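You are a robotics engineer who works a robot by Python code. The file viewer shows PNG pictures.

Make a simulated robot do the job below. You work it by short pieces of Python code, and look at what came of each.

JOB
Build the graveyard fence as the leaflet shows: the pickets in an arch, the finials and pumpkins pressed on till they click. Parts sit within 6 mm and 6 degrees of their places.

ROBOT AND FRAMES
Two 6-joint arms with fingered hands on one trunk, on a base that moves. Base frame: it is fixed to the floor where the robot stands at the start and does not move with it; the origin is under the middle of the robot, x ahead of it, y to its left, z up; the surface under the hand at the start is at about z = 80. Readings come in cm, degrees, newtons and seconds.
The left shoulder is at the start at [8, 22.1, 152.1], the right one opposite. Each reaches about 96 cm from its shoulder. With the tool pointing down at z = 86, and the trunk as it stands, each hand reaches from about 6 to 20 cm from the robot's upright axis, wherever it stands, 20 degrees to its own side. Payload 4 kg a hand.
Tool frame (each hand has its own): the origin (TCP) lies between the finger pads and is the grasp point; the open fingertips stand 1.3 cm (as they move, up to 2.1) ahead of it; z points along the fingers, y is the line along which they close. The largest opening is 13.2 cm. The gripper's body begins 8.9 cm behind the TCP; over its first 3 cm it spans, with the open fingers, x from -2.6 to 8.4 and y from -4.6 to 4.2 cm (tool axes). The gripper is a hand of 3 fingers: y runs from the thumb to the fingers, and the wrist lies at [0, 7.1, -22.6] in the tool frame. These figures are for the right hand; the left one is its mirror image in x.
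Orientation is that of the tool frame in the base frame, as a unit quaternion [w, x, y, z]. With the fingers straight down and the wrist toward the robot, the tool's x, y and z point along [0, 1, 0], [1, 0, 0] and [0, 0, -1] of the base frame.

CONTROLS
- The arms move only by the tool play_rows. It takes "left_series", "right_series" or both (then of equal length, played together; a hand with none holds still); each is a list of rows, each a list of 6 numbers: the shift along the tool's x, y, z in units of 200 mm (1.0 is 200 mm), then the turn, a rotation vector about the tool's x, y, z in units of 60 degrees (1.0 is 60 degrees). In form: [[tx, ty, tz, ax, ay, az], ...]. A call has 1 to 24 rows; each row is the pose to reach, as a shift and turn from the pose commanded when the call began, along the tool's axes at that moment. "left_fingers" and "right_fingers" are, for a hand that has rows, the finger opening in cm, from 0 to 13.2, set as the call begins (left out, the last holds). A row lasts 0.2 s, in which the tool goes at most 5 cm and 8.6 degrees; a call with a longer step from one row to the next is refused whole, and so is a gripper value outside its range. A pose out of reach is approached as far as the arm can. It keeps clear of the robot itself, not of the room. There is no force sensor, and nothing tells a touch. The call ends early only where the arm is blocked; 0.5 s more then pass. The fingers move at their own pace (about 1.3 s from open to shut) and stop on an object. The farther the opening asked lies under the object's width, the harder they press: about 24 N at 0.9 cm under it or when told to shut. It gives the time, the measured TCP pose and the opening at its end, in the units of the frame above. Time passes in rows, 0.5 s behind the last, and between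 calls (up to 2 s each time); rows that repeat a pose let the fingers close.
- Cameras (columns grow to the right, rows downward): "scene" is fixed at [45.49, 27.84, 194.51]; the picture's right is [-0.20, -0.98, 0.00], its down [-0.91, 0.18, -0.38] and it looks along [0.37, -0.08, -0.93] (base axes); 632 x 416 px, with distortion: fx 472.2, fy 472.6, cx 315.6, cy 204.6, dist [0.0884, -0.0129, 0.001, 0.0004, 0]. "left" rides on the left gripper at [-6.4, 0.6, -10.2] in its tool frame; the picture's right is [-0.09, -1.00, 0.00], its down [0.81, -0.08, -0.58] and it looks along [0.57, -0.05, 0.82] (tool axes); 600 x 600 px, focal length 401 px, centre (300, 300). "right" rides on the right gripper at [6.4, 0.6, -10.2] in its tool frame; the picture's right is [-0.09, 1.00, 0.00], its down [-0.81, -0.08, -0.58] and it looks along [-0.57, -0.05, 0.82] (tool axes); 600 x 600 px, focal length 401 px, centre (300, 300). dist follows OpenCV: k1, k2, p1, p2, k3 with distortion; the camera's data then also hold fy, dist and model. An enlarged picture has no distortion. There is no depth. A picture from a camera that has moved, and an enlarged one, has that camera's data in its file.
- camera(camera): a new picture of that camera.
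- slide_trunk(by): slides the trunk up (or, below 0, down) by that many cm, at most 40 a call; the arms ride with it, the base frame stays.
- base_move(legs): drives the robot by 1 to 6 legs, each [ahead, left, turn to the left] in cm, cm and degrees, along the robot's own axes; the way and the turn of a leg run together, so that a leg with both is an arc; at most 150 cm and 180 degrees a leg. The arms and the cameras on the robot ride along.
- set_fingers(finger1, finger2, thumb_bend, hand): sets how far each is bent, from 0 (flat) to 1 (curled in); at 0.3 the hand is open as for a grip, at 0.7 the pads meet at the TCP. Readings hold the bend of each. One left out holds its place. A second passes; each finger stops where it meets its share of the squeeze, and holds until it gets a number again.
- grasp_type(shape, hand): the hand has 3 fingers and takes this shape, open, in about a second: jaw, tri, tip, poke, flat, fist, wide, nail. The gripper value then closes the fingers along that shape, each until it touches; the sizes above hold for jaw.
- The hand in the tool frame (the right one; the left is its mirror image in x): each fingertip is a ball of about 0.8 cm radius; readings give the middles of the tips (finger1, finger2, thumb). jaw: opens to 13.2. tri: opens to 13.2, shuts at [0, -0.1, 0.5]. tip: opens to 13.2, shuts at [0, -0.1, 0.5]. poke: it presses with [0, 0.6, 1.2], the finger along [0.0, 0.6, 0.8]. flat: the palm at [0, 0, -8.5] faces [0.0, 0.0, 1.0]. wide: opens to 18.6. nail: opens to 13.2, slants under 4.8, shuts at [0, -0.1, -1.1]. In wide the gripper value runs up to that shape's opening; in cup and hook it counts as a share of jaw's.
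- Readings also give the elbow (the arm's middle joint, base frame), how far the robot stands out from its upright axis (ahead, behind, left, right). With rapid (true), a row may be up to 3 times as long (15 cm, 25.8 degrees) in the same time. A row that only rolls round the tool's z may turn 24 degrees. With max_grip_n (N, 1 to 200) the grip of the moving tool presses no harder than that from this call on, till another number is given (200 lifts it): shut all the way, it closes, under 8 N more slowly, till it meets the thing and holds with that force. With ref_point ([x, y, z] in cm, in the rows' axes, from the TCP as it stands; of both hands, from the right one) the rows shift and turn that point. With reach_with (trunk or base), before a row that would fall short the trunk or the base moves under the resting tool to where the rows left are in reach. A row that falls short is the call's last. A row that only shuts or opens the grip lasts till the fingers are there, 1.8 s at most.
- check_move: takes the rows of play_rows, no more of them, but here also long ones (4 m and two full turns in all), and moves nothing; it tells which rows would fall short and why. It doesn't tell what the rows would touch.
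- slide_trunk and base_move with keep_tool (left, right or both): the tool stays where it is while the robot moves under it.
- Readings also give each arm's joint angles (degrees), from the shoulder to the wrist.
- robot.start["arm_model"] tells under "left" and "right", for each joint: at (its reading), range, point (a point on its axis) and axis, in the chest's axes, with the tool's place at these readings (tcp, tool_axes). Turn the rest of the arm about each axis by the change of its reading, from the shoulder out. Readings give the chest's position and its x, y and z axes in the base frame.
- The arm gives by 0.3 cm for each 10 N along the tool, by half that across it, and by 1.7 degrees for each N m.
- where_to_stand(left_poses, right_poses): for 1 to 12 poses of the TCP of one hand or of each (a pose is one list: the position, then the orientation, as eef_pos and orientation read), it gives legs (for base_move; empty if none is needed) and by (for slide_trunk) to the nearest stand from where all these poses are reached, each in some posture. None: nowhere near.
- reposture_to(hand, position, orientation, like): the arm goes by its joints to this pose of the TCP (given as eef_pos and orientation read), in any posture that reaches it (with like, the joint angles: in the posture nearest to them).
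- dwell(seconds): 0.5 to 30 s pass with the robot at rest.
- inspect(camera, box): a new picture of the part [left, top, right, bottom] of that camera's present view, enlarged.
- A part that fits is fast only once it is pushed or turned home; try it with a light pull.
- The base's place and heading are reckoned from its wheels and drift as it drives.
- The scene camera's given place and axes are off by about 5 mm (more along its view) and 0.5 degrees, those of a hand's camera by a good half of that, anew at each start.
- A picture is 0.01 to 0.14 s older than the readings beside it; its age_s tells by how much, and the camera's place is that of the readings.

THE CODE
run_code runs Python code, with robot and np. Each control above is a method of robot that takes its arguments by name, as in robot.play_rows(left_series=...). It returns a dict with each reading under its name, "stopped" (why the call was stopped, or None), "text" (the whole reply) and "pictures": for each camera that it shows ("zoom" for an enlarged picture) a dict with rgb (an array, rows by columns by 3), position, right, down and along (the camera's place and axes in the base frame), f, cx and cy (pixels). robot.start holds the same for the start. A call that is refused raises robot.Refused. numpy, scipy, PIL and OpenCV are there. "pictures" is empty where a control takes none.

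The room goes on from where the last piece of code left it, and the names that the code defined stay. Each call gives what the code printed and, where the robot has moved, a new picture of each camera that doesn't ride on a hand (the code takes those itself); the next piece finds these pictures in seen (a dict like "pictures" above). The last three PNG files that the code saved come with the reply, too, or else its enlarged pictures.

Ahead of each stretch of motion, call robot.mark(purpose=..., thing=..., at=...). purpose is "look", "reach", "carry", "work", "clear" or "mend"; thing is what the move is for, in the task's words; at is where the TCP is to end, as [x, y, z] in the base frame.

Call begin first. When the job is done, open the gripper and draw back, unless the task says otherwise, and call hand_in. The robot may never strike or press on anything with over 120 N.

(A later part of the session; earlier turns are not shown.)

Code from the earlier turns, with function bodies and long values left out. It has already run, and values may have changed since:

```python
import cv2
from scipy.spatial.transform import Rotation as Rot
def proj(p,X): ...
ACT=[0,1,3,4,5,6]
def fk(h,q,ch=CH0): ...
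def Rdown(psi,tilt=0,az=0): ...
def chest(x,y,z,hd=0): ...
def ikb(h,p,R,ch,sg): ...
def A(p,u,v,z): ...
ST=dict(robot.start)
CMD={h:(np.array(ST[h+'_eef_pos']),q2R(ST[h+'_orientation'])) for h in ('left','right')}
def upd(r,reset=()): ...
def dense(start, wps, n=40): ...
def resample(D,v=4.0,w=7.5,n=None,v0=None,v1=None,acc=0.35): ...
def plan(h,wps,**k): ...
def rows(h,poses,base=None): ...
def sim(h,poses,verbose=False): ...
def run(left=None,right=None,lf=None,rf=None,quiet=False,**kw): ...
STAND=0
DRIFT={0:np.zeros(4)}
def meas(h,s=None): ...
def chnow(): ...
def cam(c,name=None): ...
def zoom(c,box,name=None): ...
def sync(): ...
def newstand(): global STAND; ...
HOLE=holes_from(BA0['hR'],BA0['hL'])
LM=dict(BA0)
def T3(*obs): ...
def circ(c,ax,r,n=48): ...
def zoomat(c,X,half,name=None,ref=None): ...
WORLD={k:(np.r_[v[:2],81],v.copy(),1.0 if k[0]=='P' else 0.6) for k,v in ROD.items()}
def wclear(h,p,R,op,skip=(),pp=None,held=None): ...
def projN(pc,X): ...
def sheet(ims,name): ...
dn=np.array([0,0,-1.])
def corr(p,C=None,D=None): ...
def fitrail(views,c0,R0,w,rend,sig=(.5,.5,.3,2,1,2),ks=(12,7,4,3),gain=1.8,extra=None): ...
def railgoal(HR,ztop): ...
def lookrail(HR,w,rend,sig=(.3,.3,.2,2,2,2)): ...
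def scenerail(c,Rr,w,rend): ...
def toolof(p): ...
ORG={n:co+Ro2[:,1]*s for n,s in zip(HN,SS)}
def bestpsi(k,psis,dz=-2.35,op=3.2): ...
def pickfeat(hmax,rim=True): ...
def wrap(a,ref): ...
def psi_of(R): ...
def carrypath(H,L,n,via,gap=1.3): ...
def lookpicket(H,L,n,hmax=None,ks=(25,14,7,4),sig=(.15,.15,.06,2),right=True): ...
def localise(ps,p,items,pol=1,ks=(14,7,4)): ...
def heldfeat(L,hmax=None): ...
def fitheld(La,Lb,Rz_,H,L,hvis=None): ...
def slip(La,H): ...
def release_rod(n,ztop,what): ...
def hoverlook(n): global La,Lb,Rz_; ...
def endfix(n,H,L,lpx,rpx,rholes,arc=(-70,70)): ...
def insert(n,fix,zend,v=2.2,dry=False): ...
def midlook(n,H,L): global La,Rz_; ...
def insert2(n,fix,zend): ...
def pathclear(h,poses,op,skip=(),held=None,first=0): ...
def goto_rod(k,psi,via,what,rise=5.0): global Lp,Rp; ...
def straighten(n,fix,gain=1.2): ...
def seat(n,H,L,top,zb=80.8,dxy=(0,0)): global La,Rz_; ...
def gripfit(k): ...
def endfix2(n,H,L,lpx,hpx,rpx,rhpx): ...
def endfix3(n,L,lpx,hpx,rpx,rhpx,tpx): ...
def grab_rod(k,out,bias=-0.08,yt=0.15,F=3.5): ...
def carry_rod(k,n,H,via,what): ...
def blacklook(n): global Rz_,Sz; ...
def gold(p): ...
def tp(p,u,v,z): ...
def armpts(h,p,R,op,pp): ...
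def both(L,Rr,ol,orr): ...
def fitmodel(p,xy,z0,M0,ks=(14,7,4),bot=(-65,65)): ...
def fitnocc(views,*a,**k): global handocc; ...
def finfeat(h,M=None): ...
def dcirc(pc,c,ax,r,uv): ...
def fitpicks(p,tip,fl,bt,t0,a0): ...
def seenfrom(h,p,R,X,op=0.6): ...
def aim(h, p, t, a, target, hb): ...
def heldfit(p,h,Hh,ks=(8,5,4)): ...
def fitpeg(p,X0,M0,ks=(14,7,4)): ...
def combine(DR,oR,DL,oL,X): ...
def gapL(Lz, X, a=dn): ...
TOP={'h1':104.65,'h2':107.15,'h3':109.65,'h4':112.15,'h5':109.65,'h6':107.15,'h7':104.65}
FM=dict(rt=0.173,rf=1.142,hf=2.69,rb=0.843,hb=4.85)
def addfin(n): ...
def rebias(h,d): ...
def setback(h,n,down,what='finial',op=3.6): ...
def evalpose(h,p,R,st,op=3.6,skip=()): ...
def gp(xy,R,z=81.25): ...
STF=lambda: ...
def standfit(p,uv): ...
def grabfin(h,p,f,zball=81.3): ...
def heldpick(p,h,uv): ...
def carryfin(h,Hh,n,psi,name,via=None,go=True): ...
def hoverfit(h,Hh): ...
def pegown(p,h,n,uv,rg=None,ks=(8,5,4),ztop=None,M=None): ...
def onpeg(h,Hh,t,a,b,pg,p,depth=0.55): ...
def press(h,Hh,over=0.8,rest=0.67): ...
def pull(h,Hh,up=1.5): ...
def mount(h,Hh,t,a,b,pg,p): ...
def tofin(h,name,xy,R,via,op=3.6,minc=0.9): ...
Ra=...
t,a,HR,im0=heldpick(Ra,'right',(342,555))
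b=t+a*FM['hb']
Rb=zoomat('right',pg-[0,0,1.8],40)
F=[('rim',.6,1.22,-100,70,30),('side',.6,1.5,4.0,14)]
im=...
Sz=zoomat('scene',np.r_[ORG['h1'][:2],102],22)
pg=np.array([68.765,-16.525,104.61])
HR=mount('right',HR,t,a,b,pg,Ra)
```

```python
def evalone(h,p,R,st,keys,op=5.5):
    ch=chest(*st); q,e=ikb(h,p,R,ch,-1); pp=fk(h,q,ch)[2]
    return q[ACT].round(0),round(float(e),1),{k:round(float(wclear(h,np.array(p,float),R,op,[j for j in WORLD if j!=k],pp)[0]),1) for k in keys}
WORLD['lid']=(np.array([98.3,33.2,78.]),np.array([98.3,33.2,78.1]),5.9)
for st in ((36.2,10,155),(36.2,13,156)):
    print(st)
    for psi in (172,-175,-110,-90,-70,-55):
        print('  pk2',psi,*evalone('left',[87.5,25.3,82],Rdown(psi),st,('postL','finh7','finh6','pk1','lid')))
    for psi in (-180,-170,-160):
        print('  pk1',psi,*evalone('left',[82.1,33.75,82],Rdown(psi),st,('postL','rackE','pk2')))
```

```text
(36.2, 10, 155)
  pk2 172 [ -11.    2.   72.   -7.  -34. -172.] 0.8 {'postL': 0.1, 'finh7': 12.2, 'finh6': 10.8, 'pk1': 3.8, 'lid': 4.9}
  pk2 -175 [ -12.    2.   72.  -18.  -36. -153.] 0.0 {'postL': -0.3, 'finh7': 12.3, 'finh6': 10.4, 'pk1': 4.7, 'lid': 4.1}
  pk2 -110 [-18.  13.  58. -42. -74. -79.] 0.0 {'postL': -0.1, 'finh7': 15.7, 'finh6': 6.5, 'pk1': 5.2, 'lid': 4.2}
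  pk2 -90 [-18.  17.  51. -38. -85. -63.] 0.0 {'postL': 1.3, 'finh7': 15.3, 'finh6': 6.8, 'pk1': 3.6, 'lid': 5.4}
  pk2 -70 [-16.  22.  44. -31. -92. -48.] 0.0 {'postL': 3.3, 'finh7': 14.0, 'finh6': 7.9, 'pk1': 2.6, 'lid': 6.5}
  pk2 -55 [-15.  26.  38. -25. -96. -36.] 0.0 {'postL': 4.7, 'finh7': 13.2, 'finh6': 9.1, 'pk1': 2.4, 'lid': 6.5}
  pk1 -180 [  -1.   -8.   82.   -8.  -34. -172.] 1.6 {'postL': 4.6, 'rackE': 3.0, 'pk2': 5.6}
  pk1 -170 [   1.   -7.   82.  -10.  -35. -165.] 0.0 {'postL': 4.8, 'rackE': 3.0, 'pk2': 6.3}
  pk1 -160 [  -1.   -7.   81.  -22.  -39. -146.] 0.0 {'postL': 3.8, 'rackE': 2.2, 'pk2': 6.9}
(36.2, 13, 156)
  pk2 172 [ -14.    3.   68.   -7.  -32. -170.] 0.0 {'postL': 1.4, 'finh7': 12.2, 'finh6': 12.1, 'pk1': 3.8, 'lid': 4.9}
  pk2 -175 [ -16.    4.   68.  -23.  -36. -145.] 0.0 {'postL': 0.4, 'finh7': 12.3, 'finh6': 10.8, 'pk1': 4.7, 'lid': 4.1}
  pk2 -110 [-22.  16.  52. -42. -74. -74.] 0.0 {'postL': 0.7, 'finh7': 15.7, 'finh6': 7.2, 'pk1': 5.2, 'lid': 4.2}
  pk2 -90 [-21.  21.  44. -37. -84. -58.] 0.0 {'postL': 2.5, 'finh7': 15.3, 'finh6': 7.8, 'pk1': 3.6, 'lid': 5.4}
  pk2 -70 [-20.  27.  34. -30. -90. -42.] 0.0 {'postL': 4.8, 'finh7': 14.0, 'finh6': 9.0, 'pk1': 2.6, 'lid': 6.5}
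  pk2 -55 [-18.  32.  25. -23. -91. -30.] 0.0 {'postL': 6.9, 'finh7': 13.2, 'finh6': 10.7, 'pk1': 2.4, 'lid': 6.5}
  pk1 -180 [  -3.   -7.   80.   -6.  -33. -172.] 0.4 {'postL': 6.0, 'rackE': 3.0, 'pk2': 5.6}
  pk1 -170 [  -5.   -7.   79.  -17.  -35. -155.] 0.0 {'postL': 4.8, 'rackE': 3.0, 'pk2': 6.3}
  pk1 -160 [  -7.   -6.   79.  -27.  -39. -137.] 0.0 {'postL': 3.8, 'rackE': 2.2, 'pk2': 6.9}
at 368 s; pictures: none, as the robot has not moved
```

```python
def evalboth(pl_,Rl_,pr_,Rr_,st,ol=5.5,orr=3.6):
    ch=chest(*st); ql,el=ikb('left',pl_,Rl_,ch,-1); qr,er=ikb('right',pr_,Rr_,ch,-1); pa=fk('left',ql,ch)[2]; pb=fk('right',qr,ch)[2]
    Xa,ra=armpts('left',np.array(pl_,float),Rl_,ol,pa); Xb,rb=armpts('right',np.array(pr_,float),Rr_,orr,pb)
    return ql[ACT].round(0),round(float(el),1),qr[ACT].round(0),round(float(er),1),'elbows',pa[3].round(0),pb[3].round(0),round(float((np.linalg.norm(Xa[:,None]-Xb[None],axis=2)-ra[:,None]-rb[None]).min()),1)
for pr_,psi in (([52,-36,92],95),([54,-37,96],100),([55,-37,100],100),([56,-37,104],100)):
    print(pr_,evalpose('right',pr_,Rdown(psi),(36.2,0.5,156)))
    print('   ',*evalboth([68.5,-22.4,108],Rdown(168),np.array(pr_)+[0,13,0],Rdown(psi),(36.2,13.5,156)))
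    print('    kept',*evalboth([68.5,-22.4,108],Rdown(168),np.array(pr_),Rdown(psi),(36.2,13.5,156)))
print({k_:v for k_,v in ST.items() if 'stands' in k_ or 'travel' in k_ or 'out' in k_}); print(robot.start['arm_model']['right']['range'])
```

```text
[52, -36, 92] (array([  46.,  -42.,  120.,  -32.,  -49., -126.]), np.float64(0.0), np.float64(3.2), 'wall')
    [ -73.   35.   66.  -35.  -81. -120.] 0.0 [  46.  -42.  120.  -32.  -49. -126.] 0.0 elbows [ 52.  12. 128.] [ 29.   7. 126.] 7.0
    kept [ -73.   35.   66.  -35.  -81. -120.] 0.0 [  71.  -25.  111.  -12.  -48. -161.] 0.0 elbows [ 52.  12. 128.] [ 40.   3. 120.] 2.2
[54, -37, 96] (array([  45.,  -41.,  126.,  -27.,  -54., -135.]), np.float64(0.0), np.float64(2.5), 'wall')
    [ -73.   35.   66.  -35.  -81. -120.] 0.0 [  45.  -41.  126.  -27.  -54. -135.] 0.0 elbows [ 52.  12. 128.] [ 29.   7. 125.] 4.1
    kept [ -73.   35.   66.  -35.  -81. -120.] 0.0 [  68.  -23.  117.   -9.  -55. -166.] 0.0 elbows [ 52.  12. 128.] [ 40.   2. 120.] 2.5
[55, -37, 100] (array([  42.,  -41.,  133.,  -27.,  -62., -135.]), np.float64(0.0), np.float64(2.6), 'wall')
    [ -73.   35.   66.  -35.  -81. -120.] 0.0 [  42.  -41.  133.  -27.  -62. -135.] 0.0 elbows [ 52.  12. 128.] [ 28.   6. 125.] 0.3
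    kept [ -73.   35.   66.  -35.  -81. -120.] 0.0 [  66.  -22.  123.  -10.  -62. -164.] 0.0 elbows [ 52.  12. 128.] [ 40.   1. 120.] 2.8
[56, -37, 104] (array([  39.,  -39.,  139.,  -27.,  -70., -136.]), np.float64(0.0), np.float64(2.7), 'wall')
    [ -73.   35.   66.  -35.  -81. -120.] 0.0 [  39.  -39.  139.  -27.  -70. -136.] 0.0 elbows [ 52.  12. 128.] [ 28.   4. 125.] -3.0
    kept [ -73.   35.   66.  -35.  -81. -120.] 0.0 [  64.  -21.  129.  -11.  -69. -164.] 0.0 elbows [ 52.  12. 128.] [ 40.   0. 120.] 2.0
{'trunk travel left (down, up)': [-81.3, 2.7], 'stands out': [51.5, 29.0, 37.6, 32.9], "left joints allow a turn about the tool's z of": [10.0, -40.0], "right joints allow a turn about the tool's z of": [60.0, -10.0]}
[[-107.0, 107.0], [-66.0, 124.0], [0.0, 0.0], [2.0, 147.0], [-164.0, 164.0], [-115.0, 115.0], [-172.0, 172.0]]
at 368 s; pictures: none, as the robot has not moved
```

```python
p0,R0=CMD['right']; ppark=np.array([54.6,-27,91.5]); Rpark=Rdown(130)
Rp=plan('right',[(p0+[0,0,6.3],R0,1.5),(np.array([62.5,-17,108.5]),Rdown(163),3),(np.array([56.5,-22,99]),Rdown(142),5),(ppark,Rpark)],v=3.8,v0=(1.5,2.5))
e,c=pathclear('right',Rp,3.7,first=3)
print(*evalboth([68.5,-22.4,108],Rdown(168),ppark+[0,13,0],Rpark,(36.2,13.5,156)))
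print(*evalboth([71.7,22.5,108],Rdown(-175),ppark+[0,13,0],Rpark,(36.2,13.5,156)))
print(robot.check_move(right_series=rows('right',Rp))['text'][:700])
```

```text
right 12 rows; maxerr 0.0 min [ -31.  -50.  120.  -40.  -86. -153.] max [  -0.  -25.  145.  -17.  -51. -104.] maxstep 12.0
  clearance 0.58 ('finh1', 4) start 0.76
[ -73.   35.   66.  -35.  -81. -120.] 0.0 [   0.  -48.  120.  -39.  -51. -110.] 0.0 elbows [ 52.  12. 128.] [ 19.  -9. 128.] 7.1
[ -34.  -18.  134.  -24.  -83. -145.] 0.0 [   0.  -48.  120.  -39.  -51. -110.] 0.0 elbows [ 38.  40. 119.] [ 19.  -9. 128.] 27.5
every row is in reach
right fingertips at the last pose, as now bent (base frame): [[51.9, -26.2, 91.0], [53.7, -24.6, 91.0], [56.2, -29.5, 91.1]]
at 368 s; pictures: scene
```

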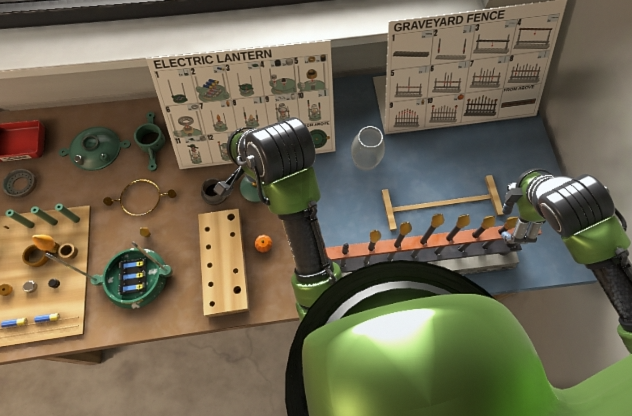

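```python
Rp=plan('right',[(p0+[0,0,7.0],R0,1.2),(np.array([63.5,-16.8,110.6]),Rdown(165),2.5),(np.array([57,-21.5,99]),Rdown(142),5),(ppark,Rpark)],v=3.6,v0=(1.5,2.5))
e,c=pathclear('right',Rp,3.7,first=3)
if e<0.1 and c>0.9:
    robot.mark(purpose='clear',thing='finial',at=[float(v) for v in ppark])
    r=run(right=Rp)
    if not r['stopped']:
        robot.mark(purpose='reach',thing='last finial',at=[82,43.5,115.6])
        r=upd(robot.base_move(legs=[[0,13,0]])); print(r['stopped']); newstand()
        Lf=cam('left'); Rf=cam('right'); sheet([Lf['rgb'],Rf['rgb']],'a.png'); print(CMD['left'][0],CMD['right'][0],chnow()[0])
```

```text
right 13 rows; maxerr 0.04 min [ -31.  -49.  120.  -40.  -87. -155.] max [  -0.  -23.  147.  -17.  -51. -103.] maxstep 12.0
  clearance 1.41 ('finh1', 4) start 0.76
right t 370.4 pos [ 66.617 -16.698 110.944] err [12.02 10.3  19.44] [ 1.2   1.81 36.87] open 3.76 q [ -22.  -30.  147.  -21.  -85. -149.] chest z 156.08
None
[ 82.107  43.525 115.614] [ 66.554  -3.328 110.854] [ 36.785  13.604 156.104]
at 378 s; pictures: scene, a.png
```

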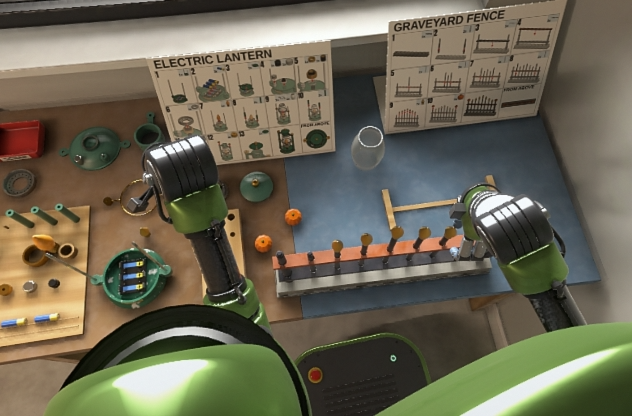

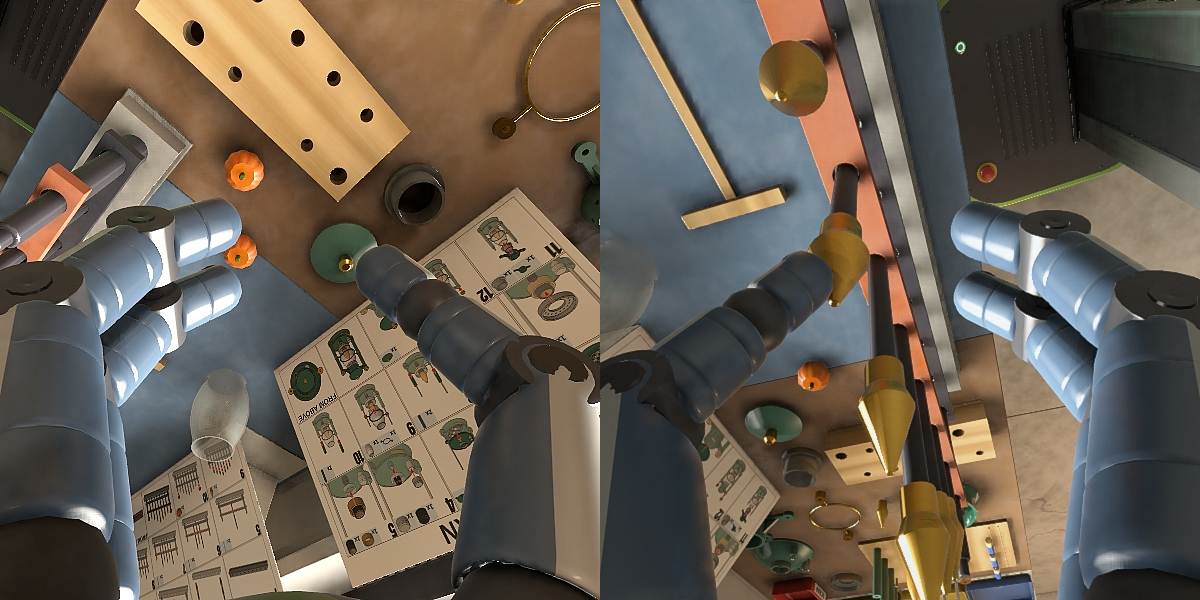

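```python
S1=zoom('scene',[265,205,405,305]); S2=zoom('scene',[375,195,515,295]); R1=zoom('right',[130,170,330,370]); R2=zoom('right',[200,330,420,600])
sheet([S1['rgb'],S2['rgb']],'a.png'); sheet([R1['rgb'],R2['rgb']],'b.png'); print(r['text']); print(ST['right_fingertips'])
```

```text
t: 377.8
left_eef_pos: [82.25, 42.9, 115.6]
left_orientation: [0.002, 0.885, -0.465, 0.001]
left_opening: 3.64
left_shape: jaw
left_bend: [0.59, 0.59, 0.59]
left_fingertips: [[-1.22, 2.54, 0.46], [1.24, 2.58, 0.55], [-0.05, -2.63, 0.44]]
left_joint angles: [7.3, -0.5, 0.0, 131.8, -17.2, -94.4, -159.3]
left_elbow: [48.09, 35.5, 118.27]
right_eef_pos: [66.48, -3.88, 110.84]
right_orientation: [-0.01, -0.619, 0.785, 0.014]
right_opening: 3.73
right_shape: jaw
right_bend: [0.59, 0.59, 0.59]
right_fingertips: [[1.18, 2.59, 0.49], [-1.1, 2.57, 0.45], [-0.09, -2.73, 0.44]]
right_joint angles: [-22.5, -29.6, 0.0, 146.6, -21.1, -84.9, -148.5]
right_elbow: [30.03, -14.75, 121.62]
trunk travel left (down, up): [-81.3, 2.7]
robot x, y, heading: [36.61, 13.03, -0.4]
stands out: [51.5, 29.0, 37.6, 34.9]
chest position: [36.79, 13.19, 156.09]
chest axes: [[1.0, -0.0059, -0.0009], [0.0059, 1.0, 0.0001], [0.0009, -0.0001, 1.0]]
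[[1.18, 2.59, 0.49], [-1.1, 2.57, 0.45], [-0.09, -2.73, 0.44]]
at 378 s; pictures: a.png, b.png
```

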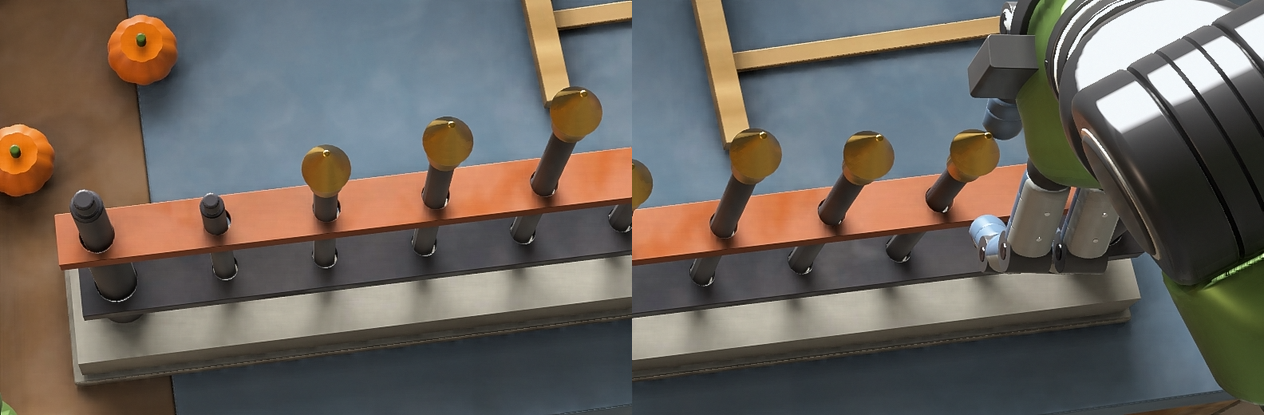

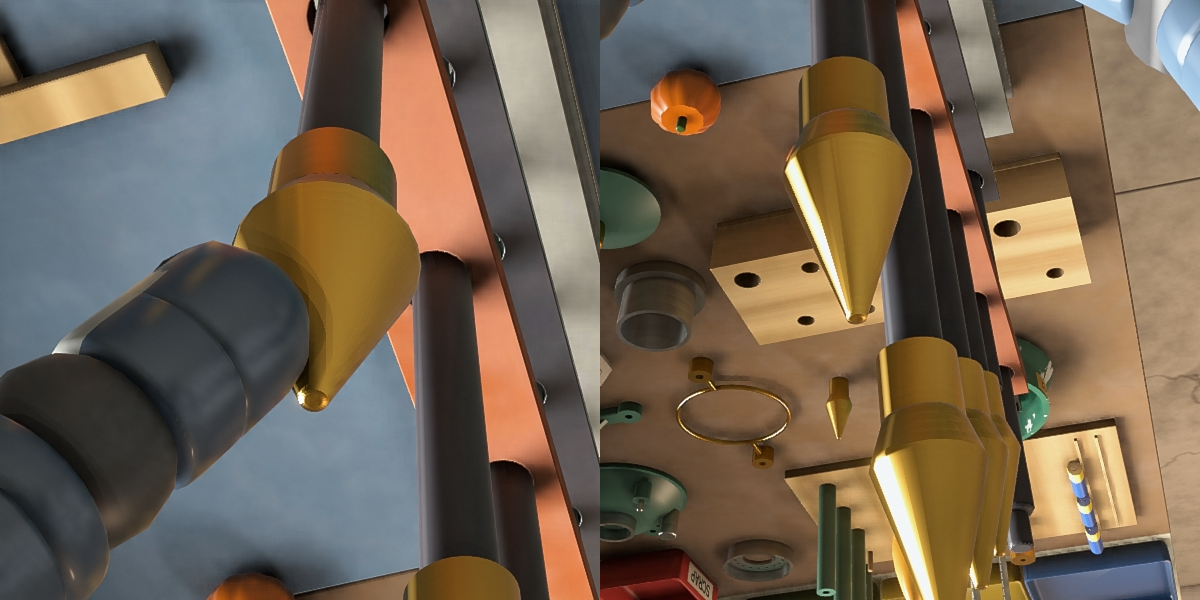

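```python
_run0=run
def run(left=None,right=None,**kw):
    r=_run0(left=left,right=right,**kw)
    for h,P in (('left',left),('right',right)):
        if P is not None:
            e=np.linalg.norm(meas(h)[0]-P[-1][0])
            if e>1.3 or r['stopped']:
                CMD[h]=meas(h); raise RuntimeError(f'{h} fell short by {e:.1f}: '+r['text'][:300])
    return r
def okmove(**ser):
    for h,P in ser.items():
        tx=robot.check_move(**{h+'_series':rows(h,P[:24] if len(P)<=24 else [P[i] for i in np.linspace(0,len(P)-1,24).round().astype(int)])})['text']
        print(h,tx[:330].replace('\n',' | '))
        if 'every row is in reach' not in tx: return False
    return True
okmove(right=[CMD['right']]); print(meas('right')[0]+np.array(ST['right_fingertips'])@meas('right')[1].T)
L1=zoom('left',[80,60,220,200]); L2=zoomat('left',LM['rFR'],40); L3=zoomat('left',LM['pk1'],40)
S3=zoom('scene',[262,255,322,305]); S4=zoom('scene',[455,240,515,290])
ims=[]
for p,ns in ((L1,[]),(L2,['rFR']),(L3,['pk1'])):
    im=p['rgb'].copy()
    for nm in ns: u=proj(corr(p),LM[nm]); cv2.drawMarker(im,(int(u[0]),int(u[1])),(255,0,0),cv2.MARKER_CROSS,14,2); print(nm,u)
    ims.append(im)
sheet(ims,'a.png'); sheet([S3['rgb'],S4['rgb']],'b.png')
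```

```text
right every row is in reach | right fingertips at the last pose, as now bent (base frame): [[63.6, -4.6, 110.5], [64.2, -2.3, 110.5], [69.1, -4.7, 110.4]]
[[ 63.748  -3.88  110.451]
 [ 64.291  -1.666 110.494]
 [ 69.217  -3.86  110.32 ]]
rFR [297.935 303.615]
pk1 [298.44  301.926]
at 378 s; pictures: scene, a.png, b.png
```

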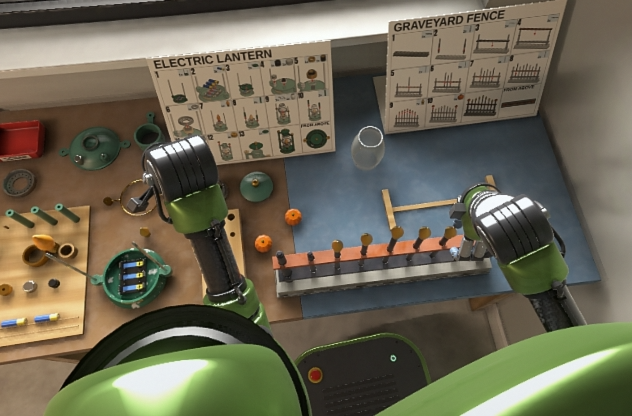

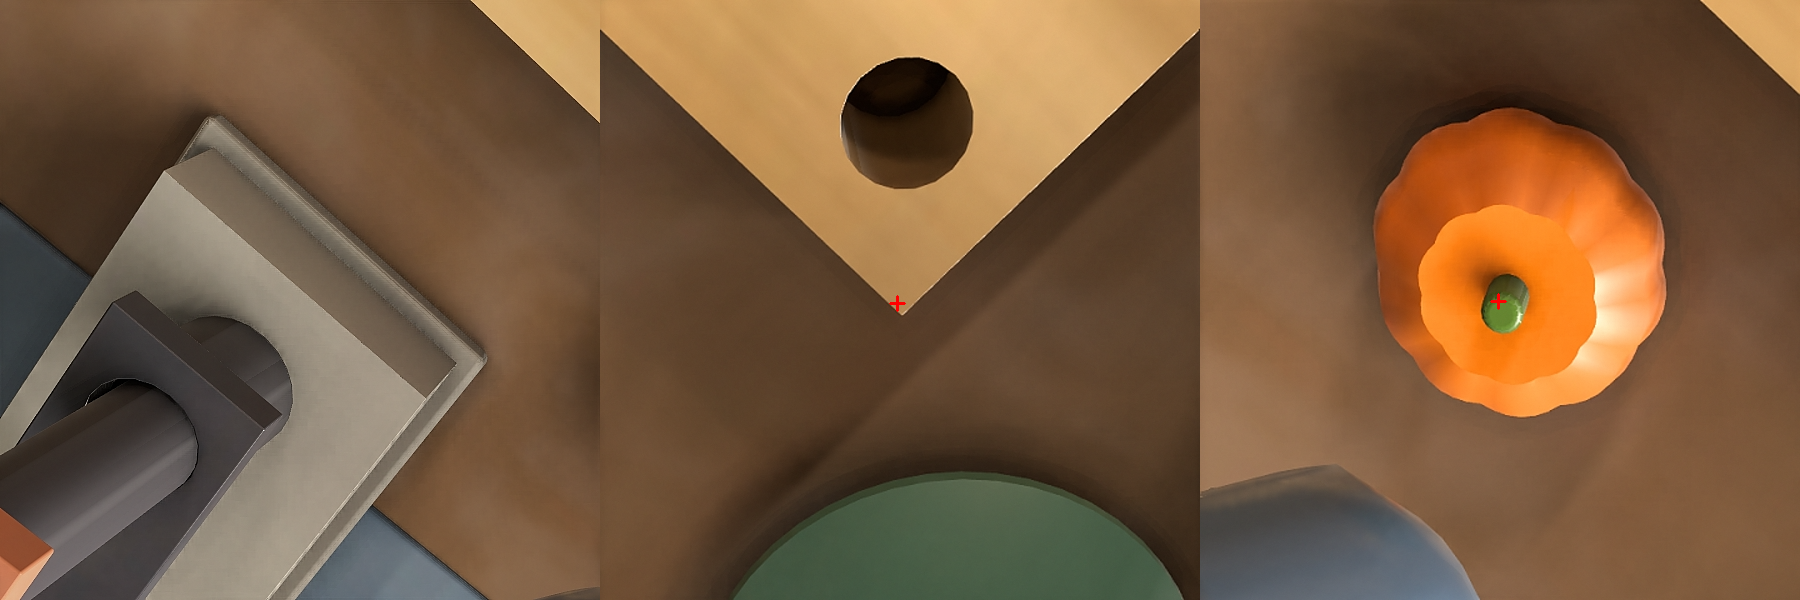

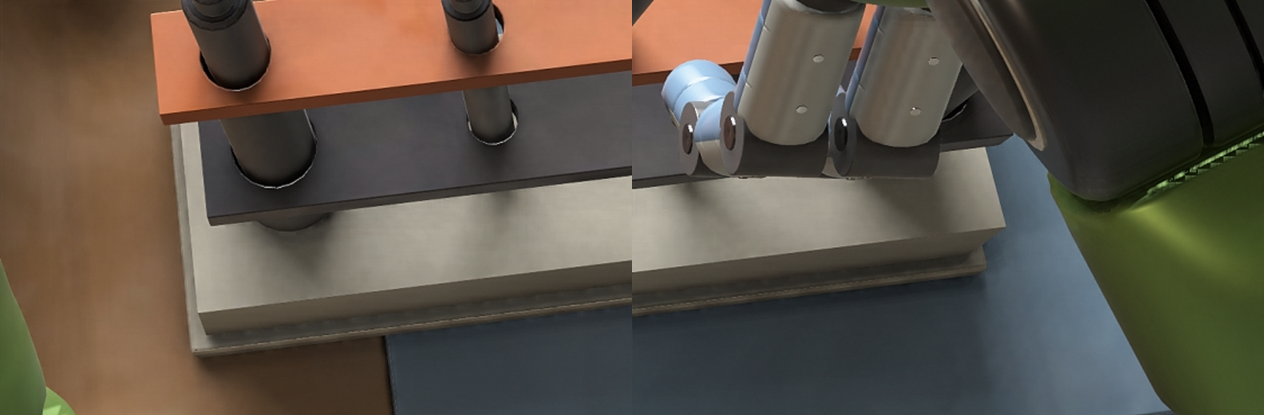

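```python
z=84.087
cNL=A(S3,199,314,z); cNR=A(S4,373,227,z); print('scene',cNL,cNR,cNL-LM['cNL'],cNR-LM['cNR'])
print('left',A(L1,164,171,z),A(L1,426,399,z),'drift',A(L2,303,316,83.93)-LM['rFR'],A(L3,302,312,83.75)-LM['pk1'])
def rigid(a0,b0,a1,b1):
    th=np.arctan2(*(b1-a1)[1::-1])-np.arctan2(*(b0-a0)[1::-1]); Rm=Rot.from_euler('z',th).as_matrix(); tt=(a1+b1)/2-Rm@((a0+b0)/2); tt[2]=0; return Rm,tt,np.degrees(th)
FKEYS=[k_ for k_ in WORLD if k_.startswith(('pkh','finh','post')) or k_ in('black','orange')]
WORLD['base']=(np.array([71.7,22.4,82.]),np.array([68.45,-22.4,82.]),4.0); FKEYS.append('base')
W0={k_:WORLD[k_] for k_ in FKEYS}; ORG0={k_:v.copy() for k_,v in ORG.items()}; HOLE0={k_:v.copy() for k_,v in HOLE.items()}
def setfence(Rm,tt):
    for k_,(a_,b_,r_) in W0.items(): WORLD[k_]=(Rm@a_+tt,Rm@b_+tt,r_)
    for k_ in ORG0: ORG[k_]=Rm@ORG0[k_]+tt
    for k_ in HOLE0: HOLE[k_]=Rm@HOLE0[k_]+tt
Rm,tt,th=rigid(LM['cNR'],LM['cNL'],cNR,cNL); setfence(Rm,tt); print(th,HOLE['h4']-HOLE0['h4'],ORG['h2'],ORG['h1'],list(ORG))
print(wclear('right',*meas('right'),3.7))
```

```text
scene [68.811 32.279 84.087] [ 64.764 -18.487  84.087] [ 0.443  6.583 -0.002] [ 0.005  6.644 -0.   ]
left [68.967 32.256 84.087] [75.91  31.667 84.087] drift [ 0.186 -0.09  -0.   ] [ 0.122 -0.085  0.001]
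-0.49660148349441374 [0.221 6.583 0.   ] [69.469 -4.373 99.78 ] [69.038 -9.854 99.78 ] ['hR', 'h1', 'h2', 'h3', 'h4', 'h5', 'h6', 'h7', 'hL']
(np.float64(-1.148158380751486), 'finh2')
at 378 s; pictures: none, as the robot has not moved
```

```python
T,R=toolof(R1); thumb=T+R@np.array(ST['right_fingertips'][2]); print('thumb',thumb,proj(corr(R1),thumb))
tip,e=T3((R1,313,398),(S2,350,137)); print('tip',tip,e, A(R1,313,398,110.8))
t_,a_,im=fitnocc([(R1,[('rim',FM['rt'],0.05,110,250,8),('rim',FM['rf'],FM['hf'],-60,100,22),('rim',FM['rb'],FM['hb'],-80,80,16)])],A(R1,313,398,110.8),dn,sig=(.3,.3,.3,3),ks=(20,10,6,4)); print(t_,a_)
print('h1 tip',A(Rf,183,98,108.3),'h3 tip',A(R2,257,318,113.3),'scene h3',A(S2,247,136,113.3),'scene h4',A(S2,132,135,115.8))
im=im[0]
for u in projN(corr(R1),np.array(circ(thumb,corr(R1)['along'],0.8))): cv2.circle(im,(int(u[0]),int(u[1])),1,(0,255,0),-1)
S5=zoomat('scene',tip,16); sheet([im,S5['rgb']],'a.png')
```

```text
thumb [ 69.239  -4.009 110.372] [228.161 327.892]
tip [ 68.705  -2.945 110.454] [0.05, 0.05] [ 68.624  -3.156 110.8  ]
fit [(46, 0.33)] shift [-0.02 -0.01  0.06  1.7   1.92]
[ 68.606  -3.169 110.862] [ 0.03  -0.033 -0.999]
h1 tip [ 68.003  -8.626 108.3  ] h3 tip [ 68.808   2.434 113.3  ] scene h3 [ 68.813   2.498 113.3  ] scene h4 [ 69.113   8.035 115.8  ]
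at 378 s; pictures: a.png
```

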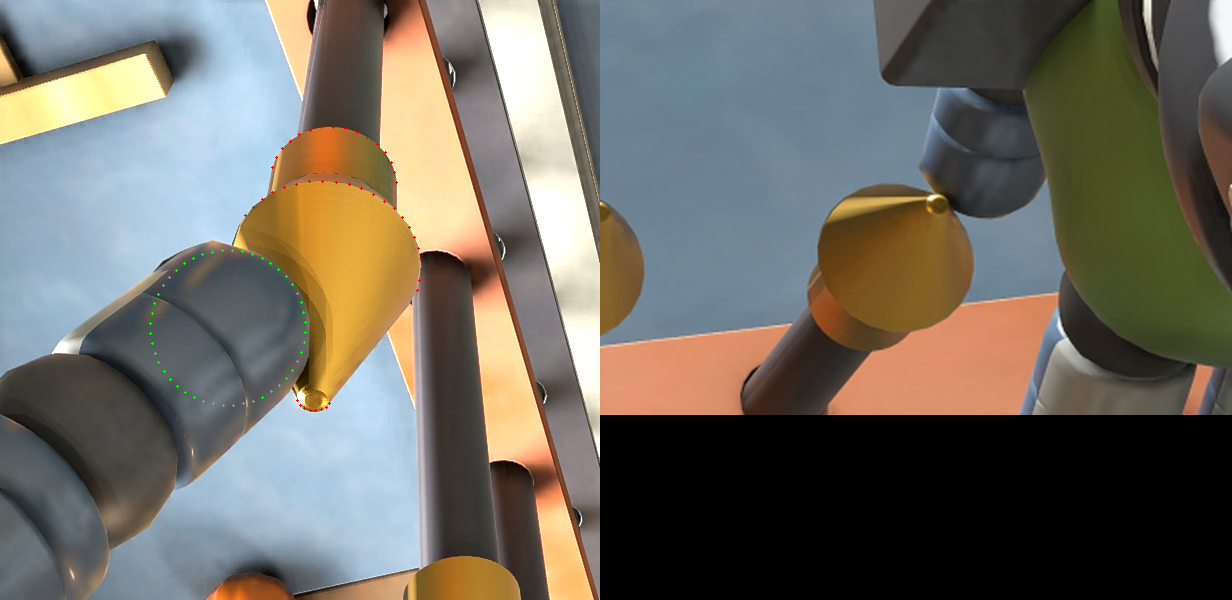

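```python
sync(); p0,R0=CMD['right']; ppark=np.array([54.6,-14,91.5]); Rpark=Rdown(130)
P1=plan('right',[(p0+[1.0,-2.6,0.2],Rdown(156))],v=0.7,w=1.8)
def seq(start,wps,**k): return resample(dense(start,wps),**k)
for w in ([(np.array([64.5,-7.5,109.3]),Rdown(140,5,180),2),(np.array([59.5,-9,103]),Rdown(132,6,180),4),(ppark,Rpark)],
          [(np.array([63.5,-7.2,109.5]),Rdown(140,8,180),2),(np.array([58,-9,103]),Rdown(130,10,180),4),(ppark,Rpark)]):
    P2=seq(P1[-1],w,v=3,w=6); P=P1+P2
    e,PP=sim('right',P); print([ (round(float(c_),1),k_) for c_,k_ in (wclear('right',p,R,3.7,(),pp) for (p,R),pp in zip(P,PP))])
```

```text
right 20 rows; maxerr 0.0 min [ -22.  -48.  120.  -39.  -93. -149.] max [   1.  -28.  146.  -21.  -50. -109.] maxstep 8.0
[(-1.3, 'finh2'), (-1.3, 'finh2'), (-1.0, 'finh2'), (-0.6, 'finh2'), (-0.2, 'finh2'), (0.3, 'finh2'), (0.7, 'finh2'), (0.9, 'finh2'), (1.1, 'finh2'), (1.3, 'finh1'), (0.8, 'finh1'), (1.1, 'finh1'), (2.1, 'finh1'), (3.3, 'finh1'), (4.1, 'postR'), (5.0, 'postR'), (6.0, 'orange'), (6.7, 'orange'), (7.9, 'orange'), (8.6, 'orange')]
right 20 rows; maxerr 0.0 min [ -22.  -48.  120.  -39.  -97. -149.] max [   1.  -28.  146.  -21.  -50. -109.] maxstep 9.0
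[(-1.3, 'finh2'), (-1.3, 'finh2'), (-1.0, 'finh2'), (-0.6, 'finh2'), (-0.2, 'finh2'), (0.3, 'finh2'), (0.7, 'finh2'), (0.9, 'finh2'), (1.1, 'finh2'), (1.5, 'finh1'), (1.5, 'finh1'), (1.7, 'finh1'), (2.7, 'finh1'), (4.0, 'finh1'), (5.0, 'postR'), (5.8, 'postR'), (6.5, 'postR'), (7.0, 'orange'), (7.9, 'orange'), (8.6, 'orange')]
at 378 s; pictures: none, as the robot has not moved
```

```python
if okmove(right=P):
    robot.mark(purpose='mend',thing='fence',at=[float(v) for v in ppark])
    run(right=P1)
    S1=zoom('scene',[265,205,405,305]); S2=zoom('scene',[375,195,515,295]); Rf=cam('right'); im=Rf['rgb'].copy(); ims=[S1['rgb'].copy(),S2['rgb'].copy(),im]
    for p,im in zip((S1,S2,Rf),ims):
        for nm in TOP:
            u=proj(corr(p),np.r_[ORG[nm][:2],TOP[nm]+(3.65 if nm!='h7' else 0)])
            if np.abs(u).max()<2000: cv2.drawMarker(im,(int(u[0]),int(u[1])),(255,0,0),cv2.MARKER_CROSS,8,1)
    sheet(ims,'a.png')
```

```text
right every row is in reach | right fingertips at the last pose, as now bent (base frame): [[51.9, -13.4, 91.1], [53.7, -11.9, 91.1], [56.2, -16.7, 91.2]]
right t 379.8 pos [ 67.518  -6.214 111.144] err [-0.04 -0.29  0.09] [ 0.35  0.09 -0.07] open 3.73 q [ -18.  -29.  146.  -25.  -86. -144.] chest z 156.09
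at 380 s; pictures: scene, a.png
```

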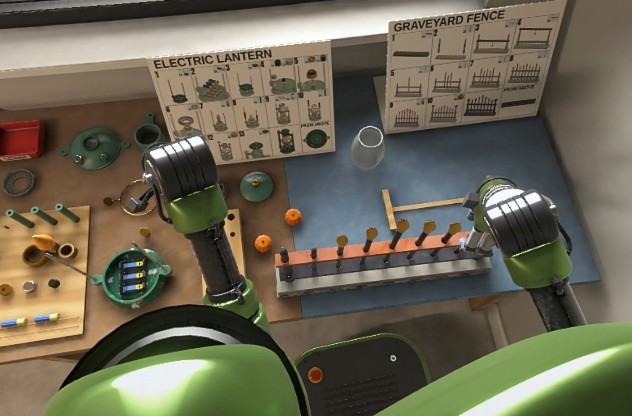

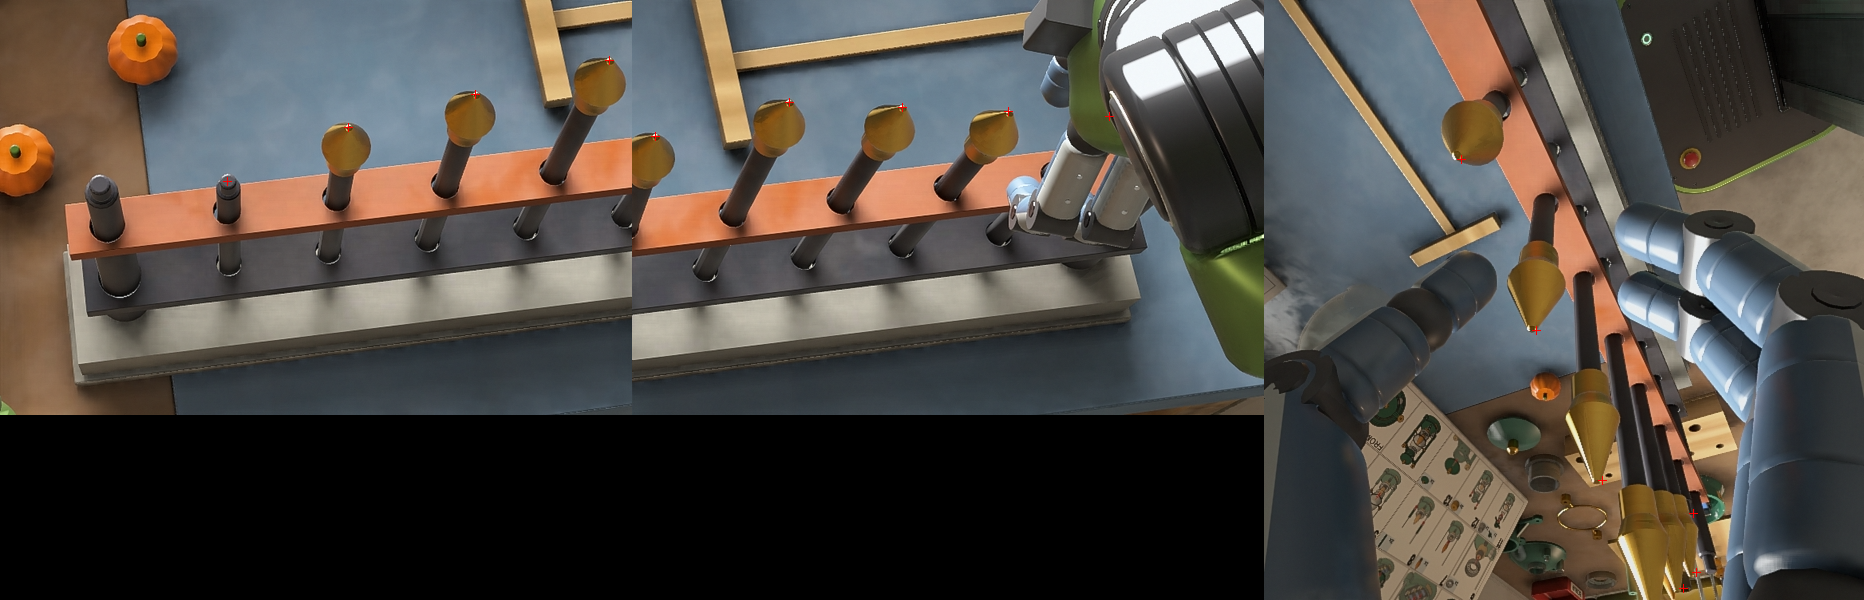

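```python
DRIFT[STAND][:2]-=np.array([0.15,-0.09]); rebias('left',[-0.15,0.09,0]); rebias('right',[-0.15,0.09-0.2,0])
st=(chnow()[0][0]-0.63,chnow()[0][1],chnow()[0][2])
face=np.r_[(A(L1,164,171,z)+A(L1,426,399,z))[:2]/2,82.5]; ax_=(HOLE['hL']-HOLE['hR']); ax_/=np.linalg.norm(ax_); print(face,ax_)
lead=np.array([1.2,0.8,0.5])
WORLD['rackT']=(np.array([67.5,45,79.]),np.array([91,43.7,79.]),5.0)
for psi in (-175,-160,-145,-130):
    for tl_ in (22,30):
        R=Rdown(psi,tl_,-94.6); ps=face+ax_*(0.8+0.7)-R@lead; pe=face+ax_*(0.8-6.6)-R@lead
        q=evalpose('left',ps,R,st,op=0.0,skip=('base',)); ch=chest(*st); q2,e2=ikb('left',pe,R,ch,-1)
        print(psi,tl_,q,q2[ACT].round(0),round(e2,1))
```

```text
[72.289 32.052 82.5  ] [0.081 0.997 0.   ]
-175 22 (array([   4.,  -19.,   90.,   10.,  -35., -172.]), np.float64(4.2), np.float64(1.8), 'rackE') [  -4.  -19.   89.   16.  -31. -172.] 1.1
-175 30 (array([   6.,  -18.,   89.,   15.,  -37., -172.]), np.float64(5.9), np.float64(1.3), 'rackE') [  -3.  -19.   88.   21.  -32. -172.] 2.9
-160 22 (array([  11.,  -18.,   89.,   15.,  -38., -172.]), np.float64(0.8), np.float64(1.2), 'rackE') [  -5.  -19.   90.    4.  -35. -151.] 0.0
-160 30 (array([  13.,  -16.,   87.,   20.,  -41., -172.]), np.float64(2.4), np.float64(0.4), 'rackE') [   3.  -18.   87.   23.  -36. -168.] 0.0
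-145 22 (array([  10.,  -18.,   90.,    3.,  -42., -150.]), np.float64(0.0), np.float64(0.4), 'rackE') [  -8.  -19.   90.  -11.  -43. -125.] 0.0
-145 30 (array([  17.,  -16.,   86.,   17.,  -44., -163.]), np.float64(0.0), np.float64(-0.3), 'rackE') [  -1.  -18.   88.    6.  -41. -140.] 0.0
-130 22 (array([   6.,  -17.,   90.,   -9.,  -49., -127.]), np.float64(0.0), np.float64(-0.2), 'rackE') [ -11.  -17.   90.  -17.  -53. -106.] 0.0
-130 30 (array([  13.,  -15.,   87.,    4.,  -50., -139.]), np.float64(0.0), np.float64(-0.9), 'rackE') [  -4.  -17.   88.   -5.  -50. -118.] 0.0
at 380 s; pictures: none, as the robot has not moved
```

```python
face[2]=82.9
for psi,tl_,az in ((-152,14,-95),(-155,18,-95),(-155,18,-115),(-150,18,-130),(-160,18,-70),(-20,35,-95),(-30,35,-95)):
    R=Rdown(psi,tl_,az); ps=face+ax_*(0.8+0.5)-R@lead; pc=face+ax_*0.8-R@lead
    a1=evalone('left',ps,R,st,('rackE','rodA'),op=0); a2=evalone('left',pc,R,st,('black','orange','postL'),op=0)
    tips=np.array([[1.2,.8,.5],[-1.2,.8,.5],[0,-.9,.4]])@R.T+pc
    print(psi,tl_,az,a1,a2[2],((tips-face)@ax_).round(2),tips[:,2].round(1))
```

```text
-152 14 -95 (array([   3.,  -19.,   92.,   -7.,  -39., -147.]), 0.0, {'rackE': 1.6, 'rodA': 15.9}) {'black': 1.2, 'orange': 3.9, 'postL': 1.8} [0.8  2.76 2.69] [82.9 82.4 82.5]
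-155 18 -95 (array([   8.,  -19.,   91.,    5.,  -39., -161.]), 0.0, {'rackE': 1.5, 'rodA': 15.0}) {'black': 1.5, 'orange': 4.9, 'postL': 2.1} [0.8  2.78 2.62] [82.9 82.3 82.4]
-155 18 -115 (array([   6.,  -16.,   90.,    1.,  -46., -157.]), 0.0, {'rackE': 1.5, 'rodA': 14.5}) {'black': 1.3, 'orange': 4.7, 'postL': 2.0} [0.8  2.82 2.62] [82.9 82.4 82.4]
-150 18 -130 (array([   2.,  -14.,   89.,   -7.,  -53., -147.]), 0.0, {'rackE': 1.3, 'rodA': 15.0}) {'black': 0.8, 'orange': 4.0, 'postL': 1.7} [0.8  2.74 2.7 ] [82.9 82.6 82.4]
-160 18 -70 (array([   9.,  -22.,   92.,   14.,  -27., -172.]), 0.1, {'rackE': 2.0, 'rodA': 15.4}) {'black': 1.9, 'orange': 4.7, 'postL': 2.2} [0.8  2.88 2.57] [82.9 82.2 82.6]
-20 35 -95 (array([  13.,    2.,   68.,    6., -113.,  -45.]), 0.0, {'rackE': 3.1, 'rodA': 8.3}) {'black': 0.3, 'orange': 2.1, 'postL': 0.4} [ 0.8  -1.09  0.28] [82.9 84.2 83.4]
-30 35 -95 (array([  12.,    0.,   71.,    2., -109.,  -53.]), 0.0, {'rackE': 2.2, 'rodA': 9.0}) {'black': 0.0, 'orange': 3.3, 'postL': 0.7} [ 0.8  -0.97  0.57] [82.9 84.1 83.2]
at 380 s; pictures: none, as the robot has not moved
```

```python
RP=Rdown(-155,18,-95); ps=face+ax_*(0.8+0.9)-RP@lead
p0,R0=CMD['left']
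Lp=plan('left',[(ps+[0.5,3.5,15],RP,7),(ps+[0,0.3,4],RP,2),(ps,RP)],v=4,v1=(1.0,2.5))
e1,c1=pathclear('left',Lp,1.0,skip=('base',))
Rp=plan('right',[(np.array([63.4,-7.3,109.5]),Rdown(140,8,180),2),(np.array([58,-9,103]),Rdown(130,10,180),4),(ppark,Rpark)],v=3,w=6)
e2,c2=pathclear('right',Rp,3.7); both(Lp,Rp,1,3.7)
if max(e1,e2)<0.03 and min(c1,c2)>0.8 and okmove(left=Lp,right=Rp):
    robot.mark(purpose='mend',thing='fence base',at=[float(v) for v in ps])
    run(left=Lp,right=Rp,lf=0.3)
    Lf=cam('left'); Rf=cam('right'); sheet([Lf['rgb'],Rf['rgb']],'a.png'); print(ST['left_fingertips'])
```

```text
left 14 rows; maxerr 0.0 min [   8.  -22.   91.  -15.  -92. -166.] max [  15.   -2.  131.    8.  -39. -158.] maxstep 6.0
  clearance 1.03 ('rackE', 13) start 
right 12 rows; maxerr 0.0 min [ -19.  -48.  120.  -39.  -97. -142.] max [   2.  -28.  145.  -26.  -50. -110.] maxstep 9.0
  clearance 1.2 ('finh2', 0) start 
left 14 rows; maxerr 0.0 min [   8.  -22.   91.  -15.  -92. -166.] max [  15.   -2.  131.    8.  -39. -158.] maxstep 6.0
right 14 rows; maxerr 0.0 min [ -19.  -48.  120.  -39.  -97. -142.] max [   2.  -28.  145.  -26.  -50. -110.] maxstep 9.0
arm-arm 30.9 at 0 of 14
left every row is in reach | left fingertips at the last pose, as now bent (base frame): [[70.1, 34.5, 82.5], [71.1, 32.5, 83.1], [75.4, 35.6, 82.1]]
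right every row is in reach | right fingertips at the last pose, as now bent (base frame): [[52.0, -13.3, 91.1], [53.9, -11.8, 91.1], [56.3, -16.6, 91.2]]
left t 383.7 pos [72.735 35.282 83.014] err [0.08 0.03 0.08] [ 0.19 -0.13 -0.01] open 0.23 q [   9.  -19.   92.    6.  -39. -163.] chest z 156.12
right t 383.7 pos [ 54.484 -13.974  91.594] err [-0.12  0.03  0.09] [-0.04  0.11 -0.11] open 3.73 q [   0.  -49.  121.  -39.  -51. -111.] chest z 156.12
[[-1.18, 0.97, 0.44], [1.23, 1.04, 0.6], [-0.01, -1.03, 0.41]]
at 384 s; pictures: scene, a.png
```

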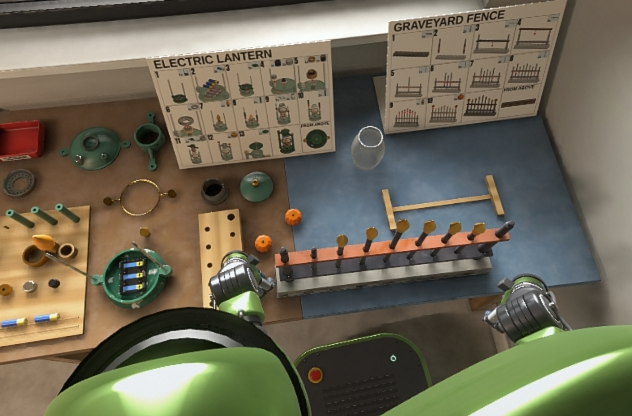

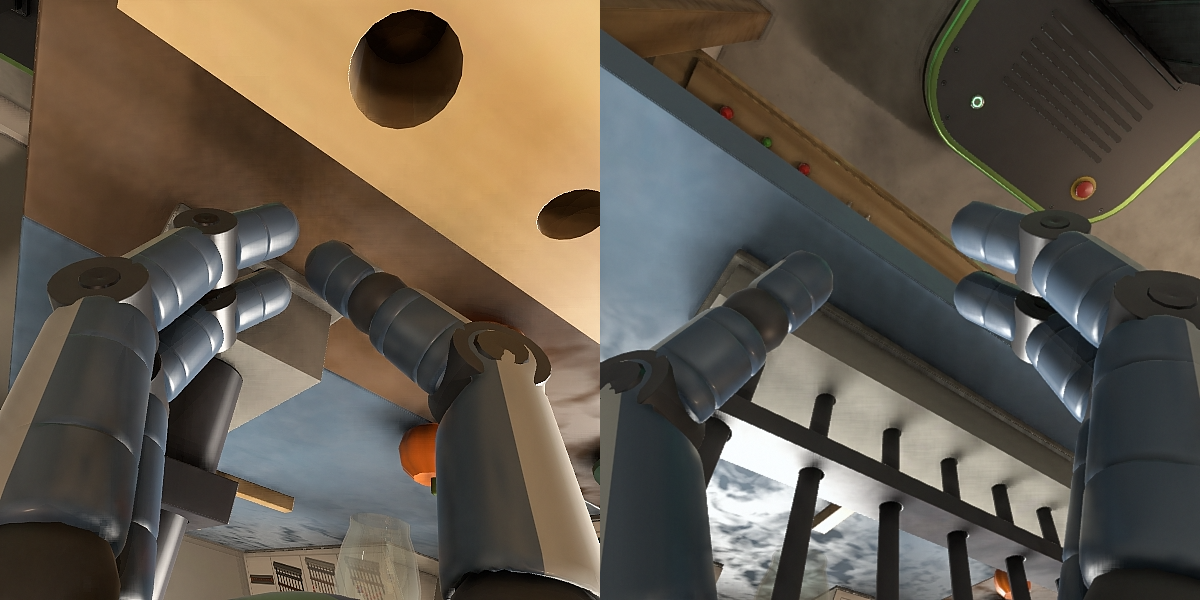

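```python
p0,R0=CMD['left']; d=-ax_*7.45+[0.15,0,0]
Lp=plan('left',[(p0+d,R0)],v=1.0,v0=(0.5,1.3),v1=(0.6,0.8))
if okmove(left=Lp):
    robot.mark(purpose='mend',thing='fence base',at=[float(v) for v in p0+d])
    run(left=Lp)
    S3=zoom('scene',[285,250,345,300]); S4=zoom('scene',[480,238,540,288]); ims=[]
    for p,nm in ((S3,'cNL'),(S4,'cNR')):
        im=p['rgb'].copy(); u=proj(corr(p),LM[nm]); cv2.drawMarker(im,(int(u[0]),int(u[1])),(255,0,0),cv2.MARKER_CROSS,12,1); ims.append(im); print(nm,u)
    sheet(ims,'a.png')
```

```text
left every row is in reach | left fingertips at the last pose, as now bent (base frame): [[71.2, 27.8, 82.2], [72.1, 25.6, 82.8], [73.4, 27.5, 82.4]]
left t 386.4 pos [72.338 28.34  82.994] err [0.14 0.51 0.06] [ 0.09 -0.11 -0.26] open 0.29 q [  -8.  -20.   93.   -9.  -39. -136.] chest z 156.02
cNL [239.579 323.781]
cNR [391.703 199.763]
at 387 s; pictures: scene, a.png
```

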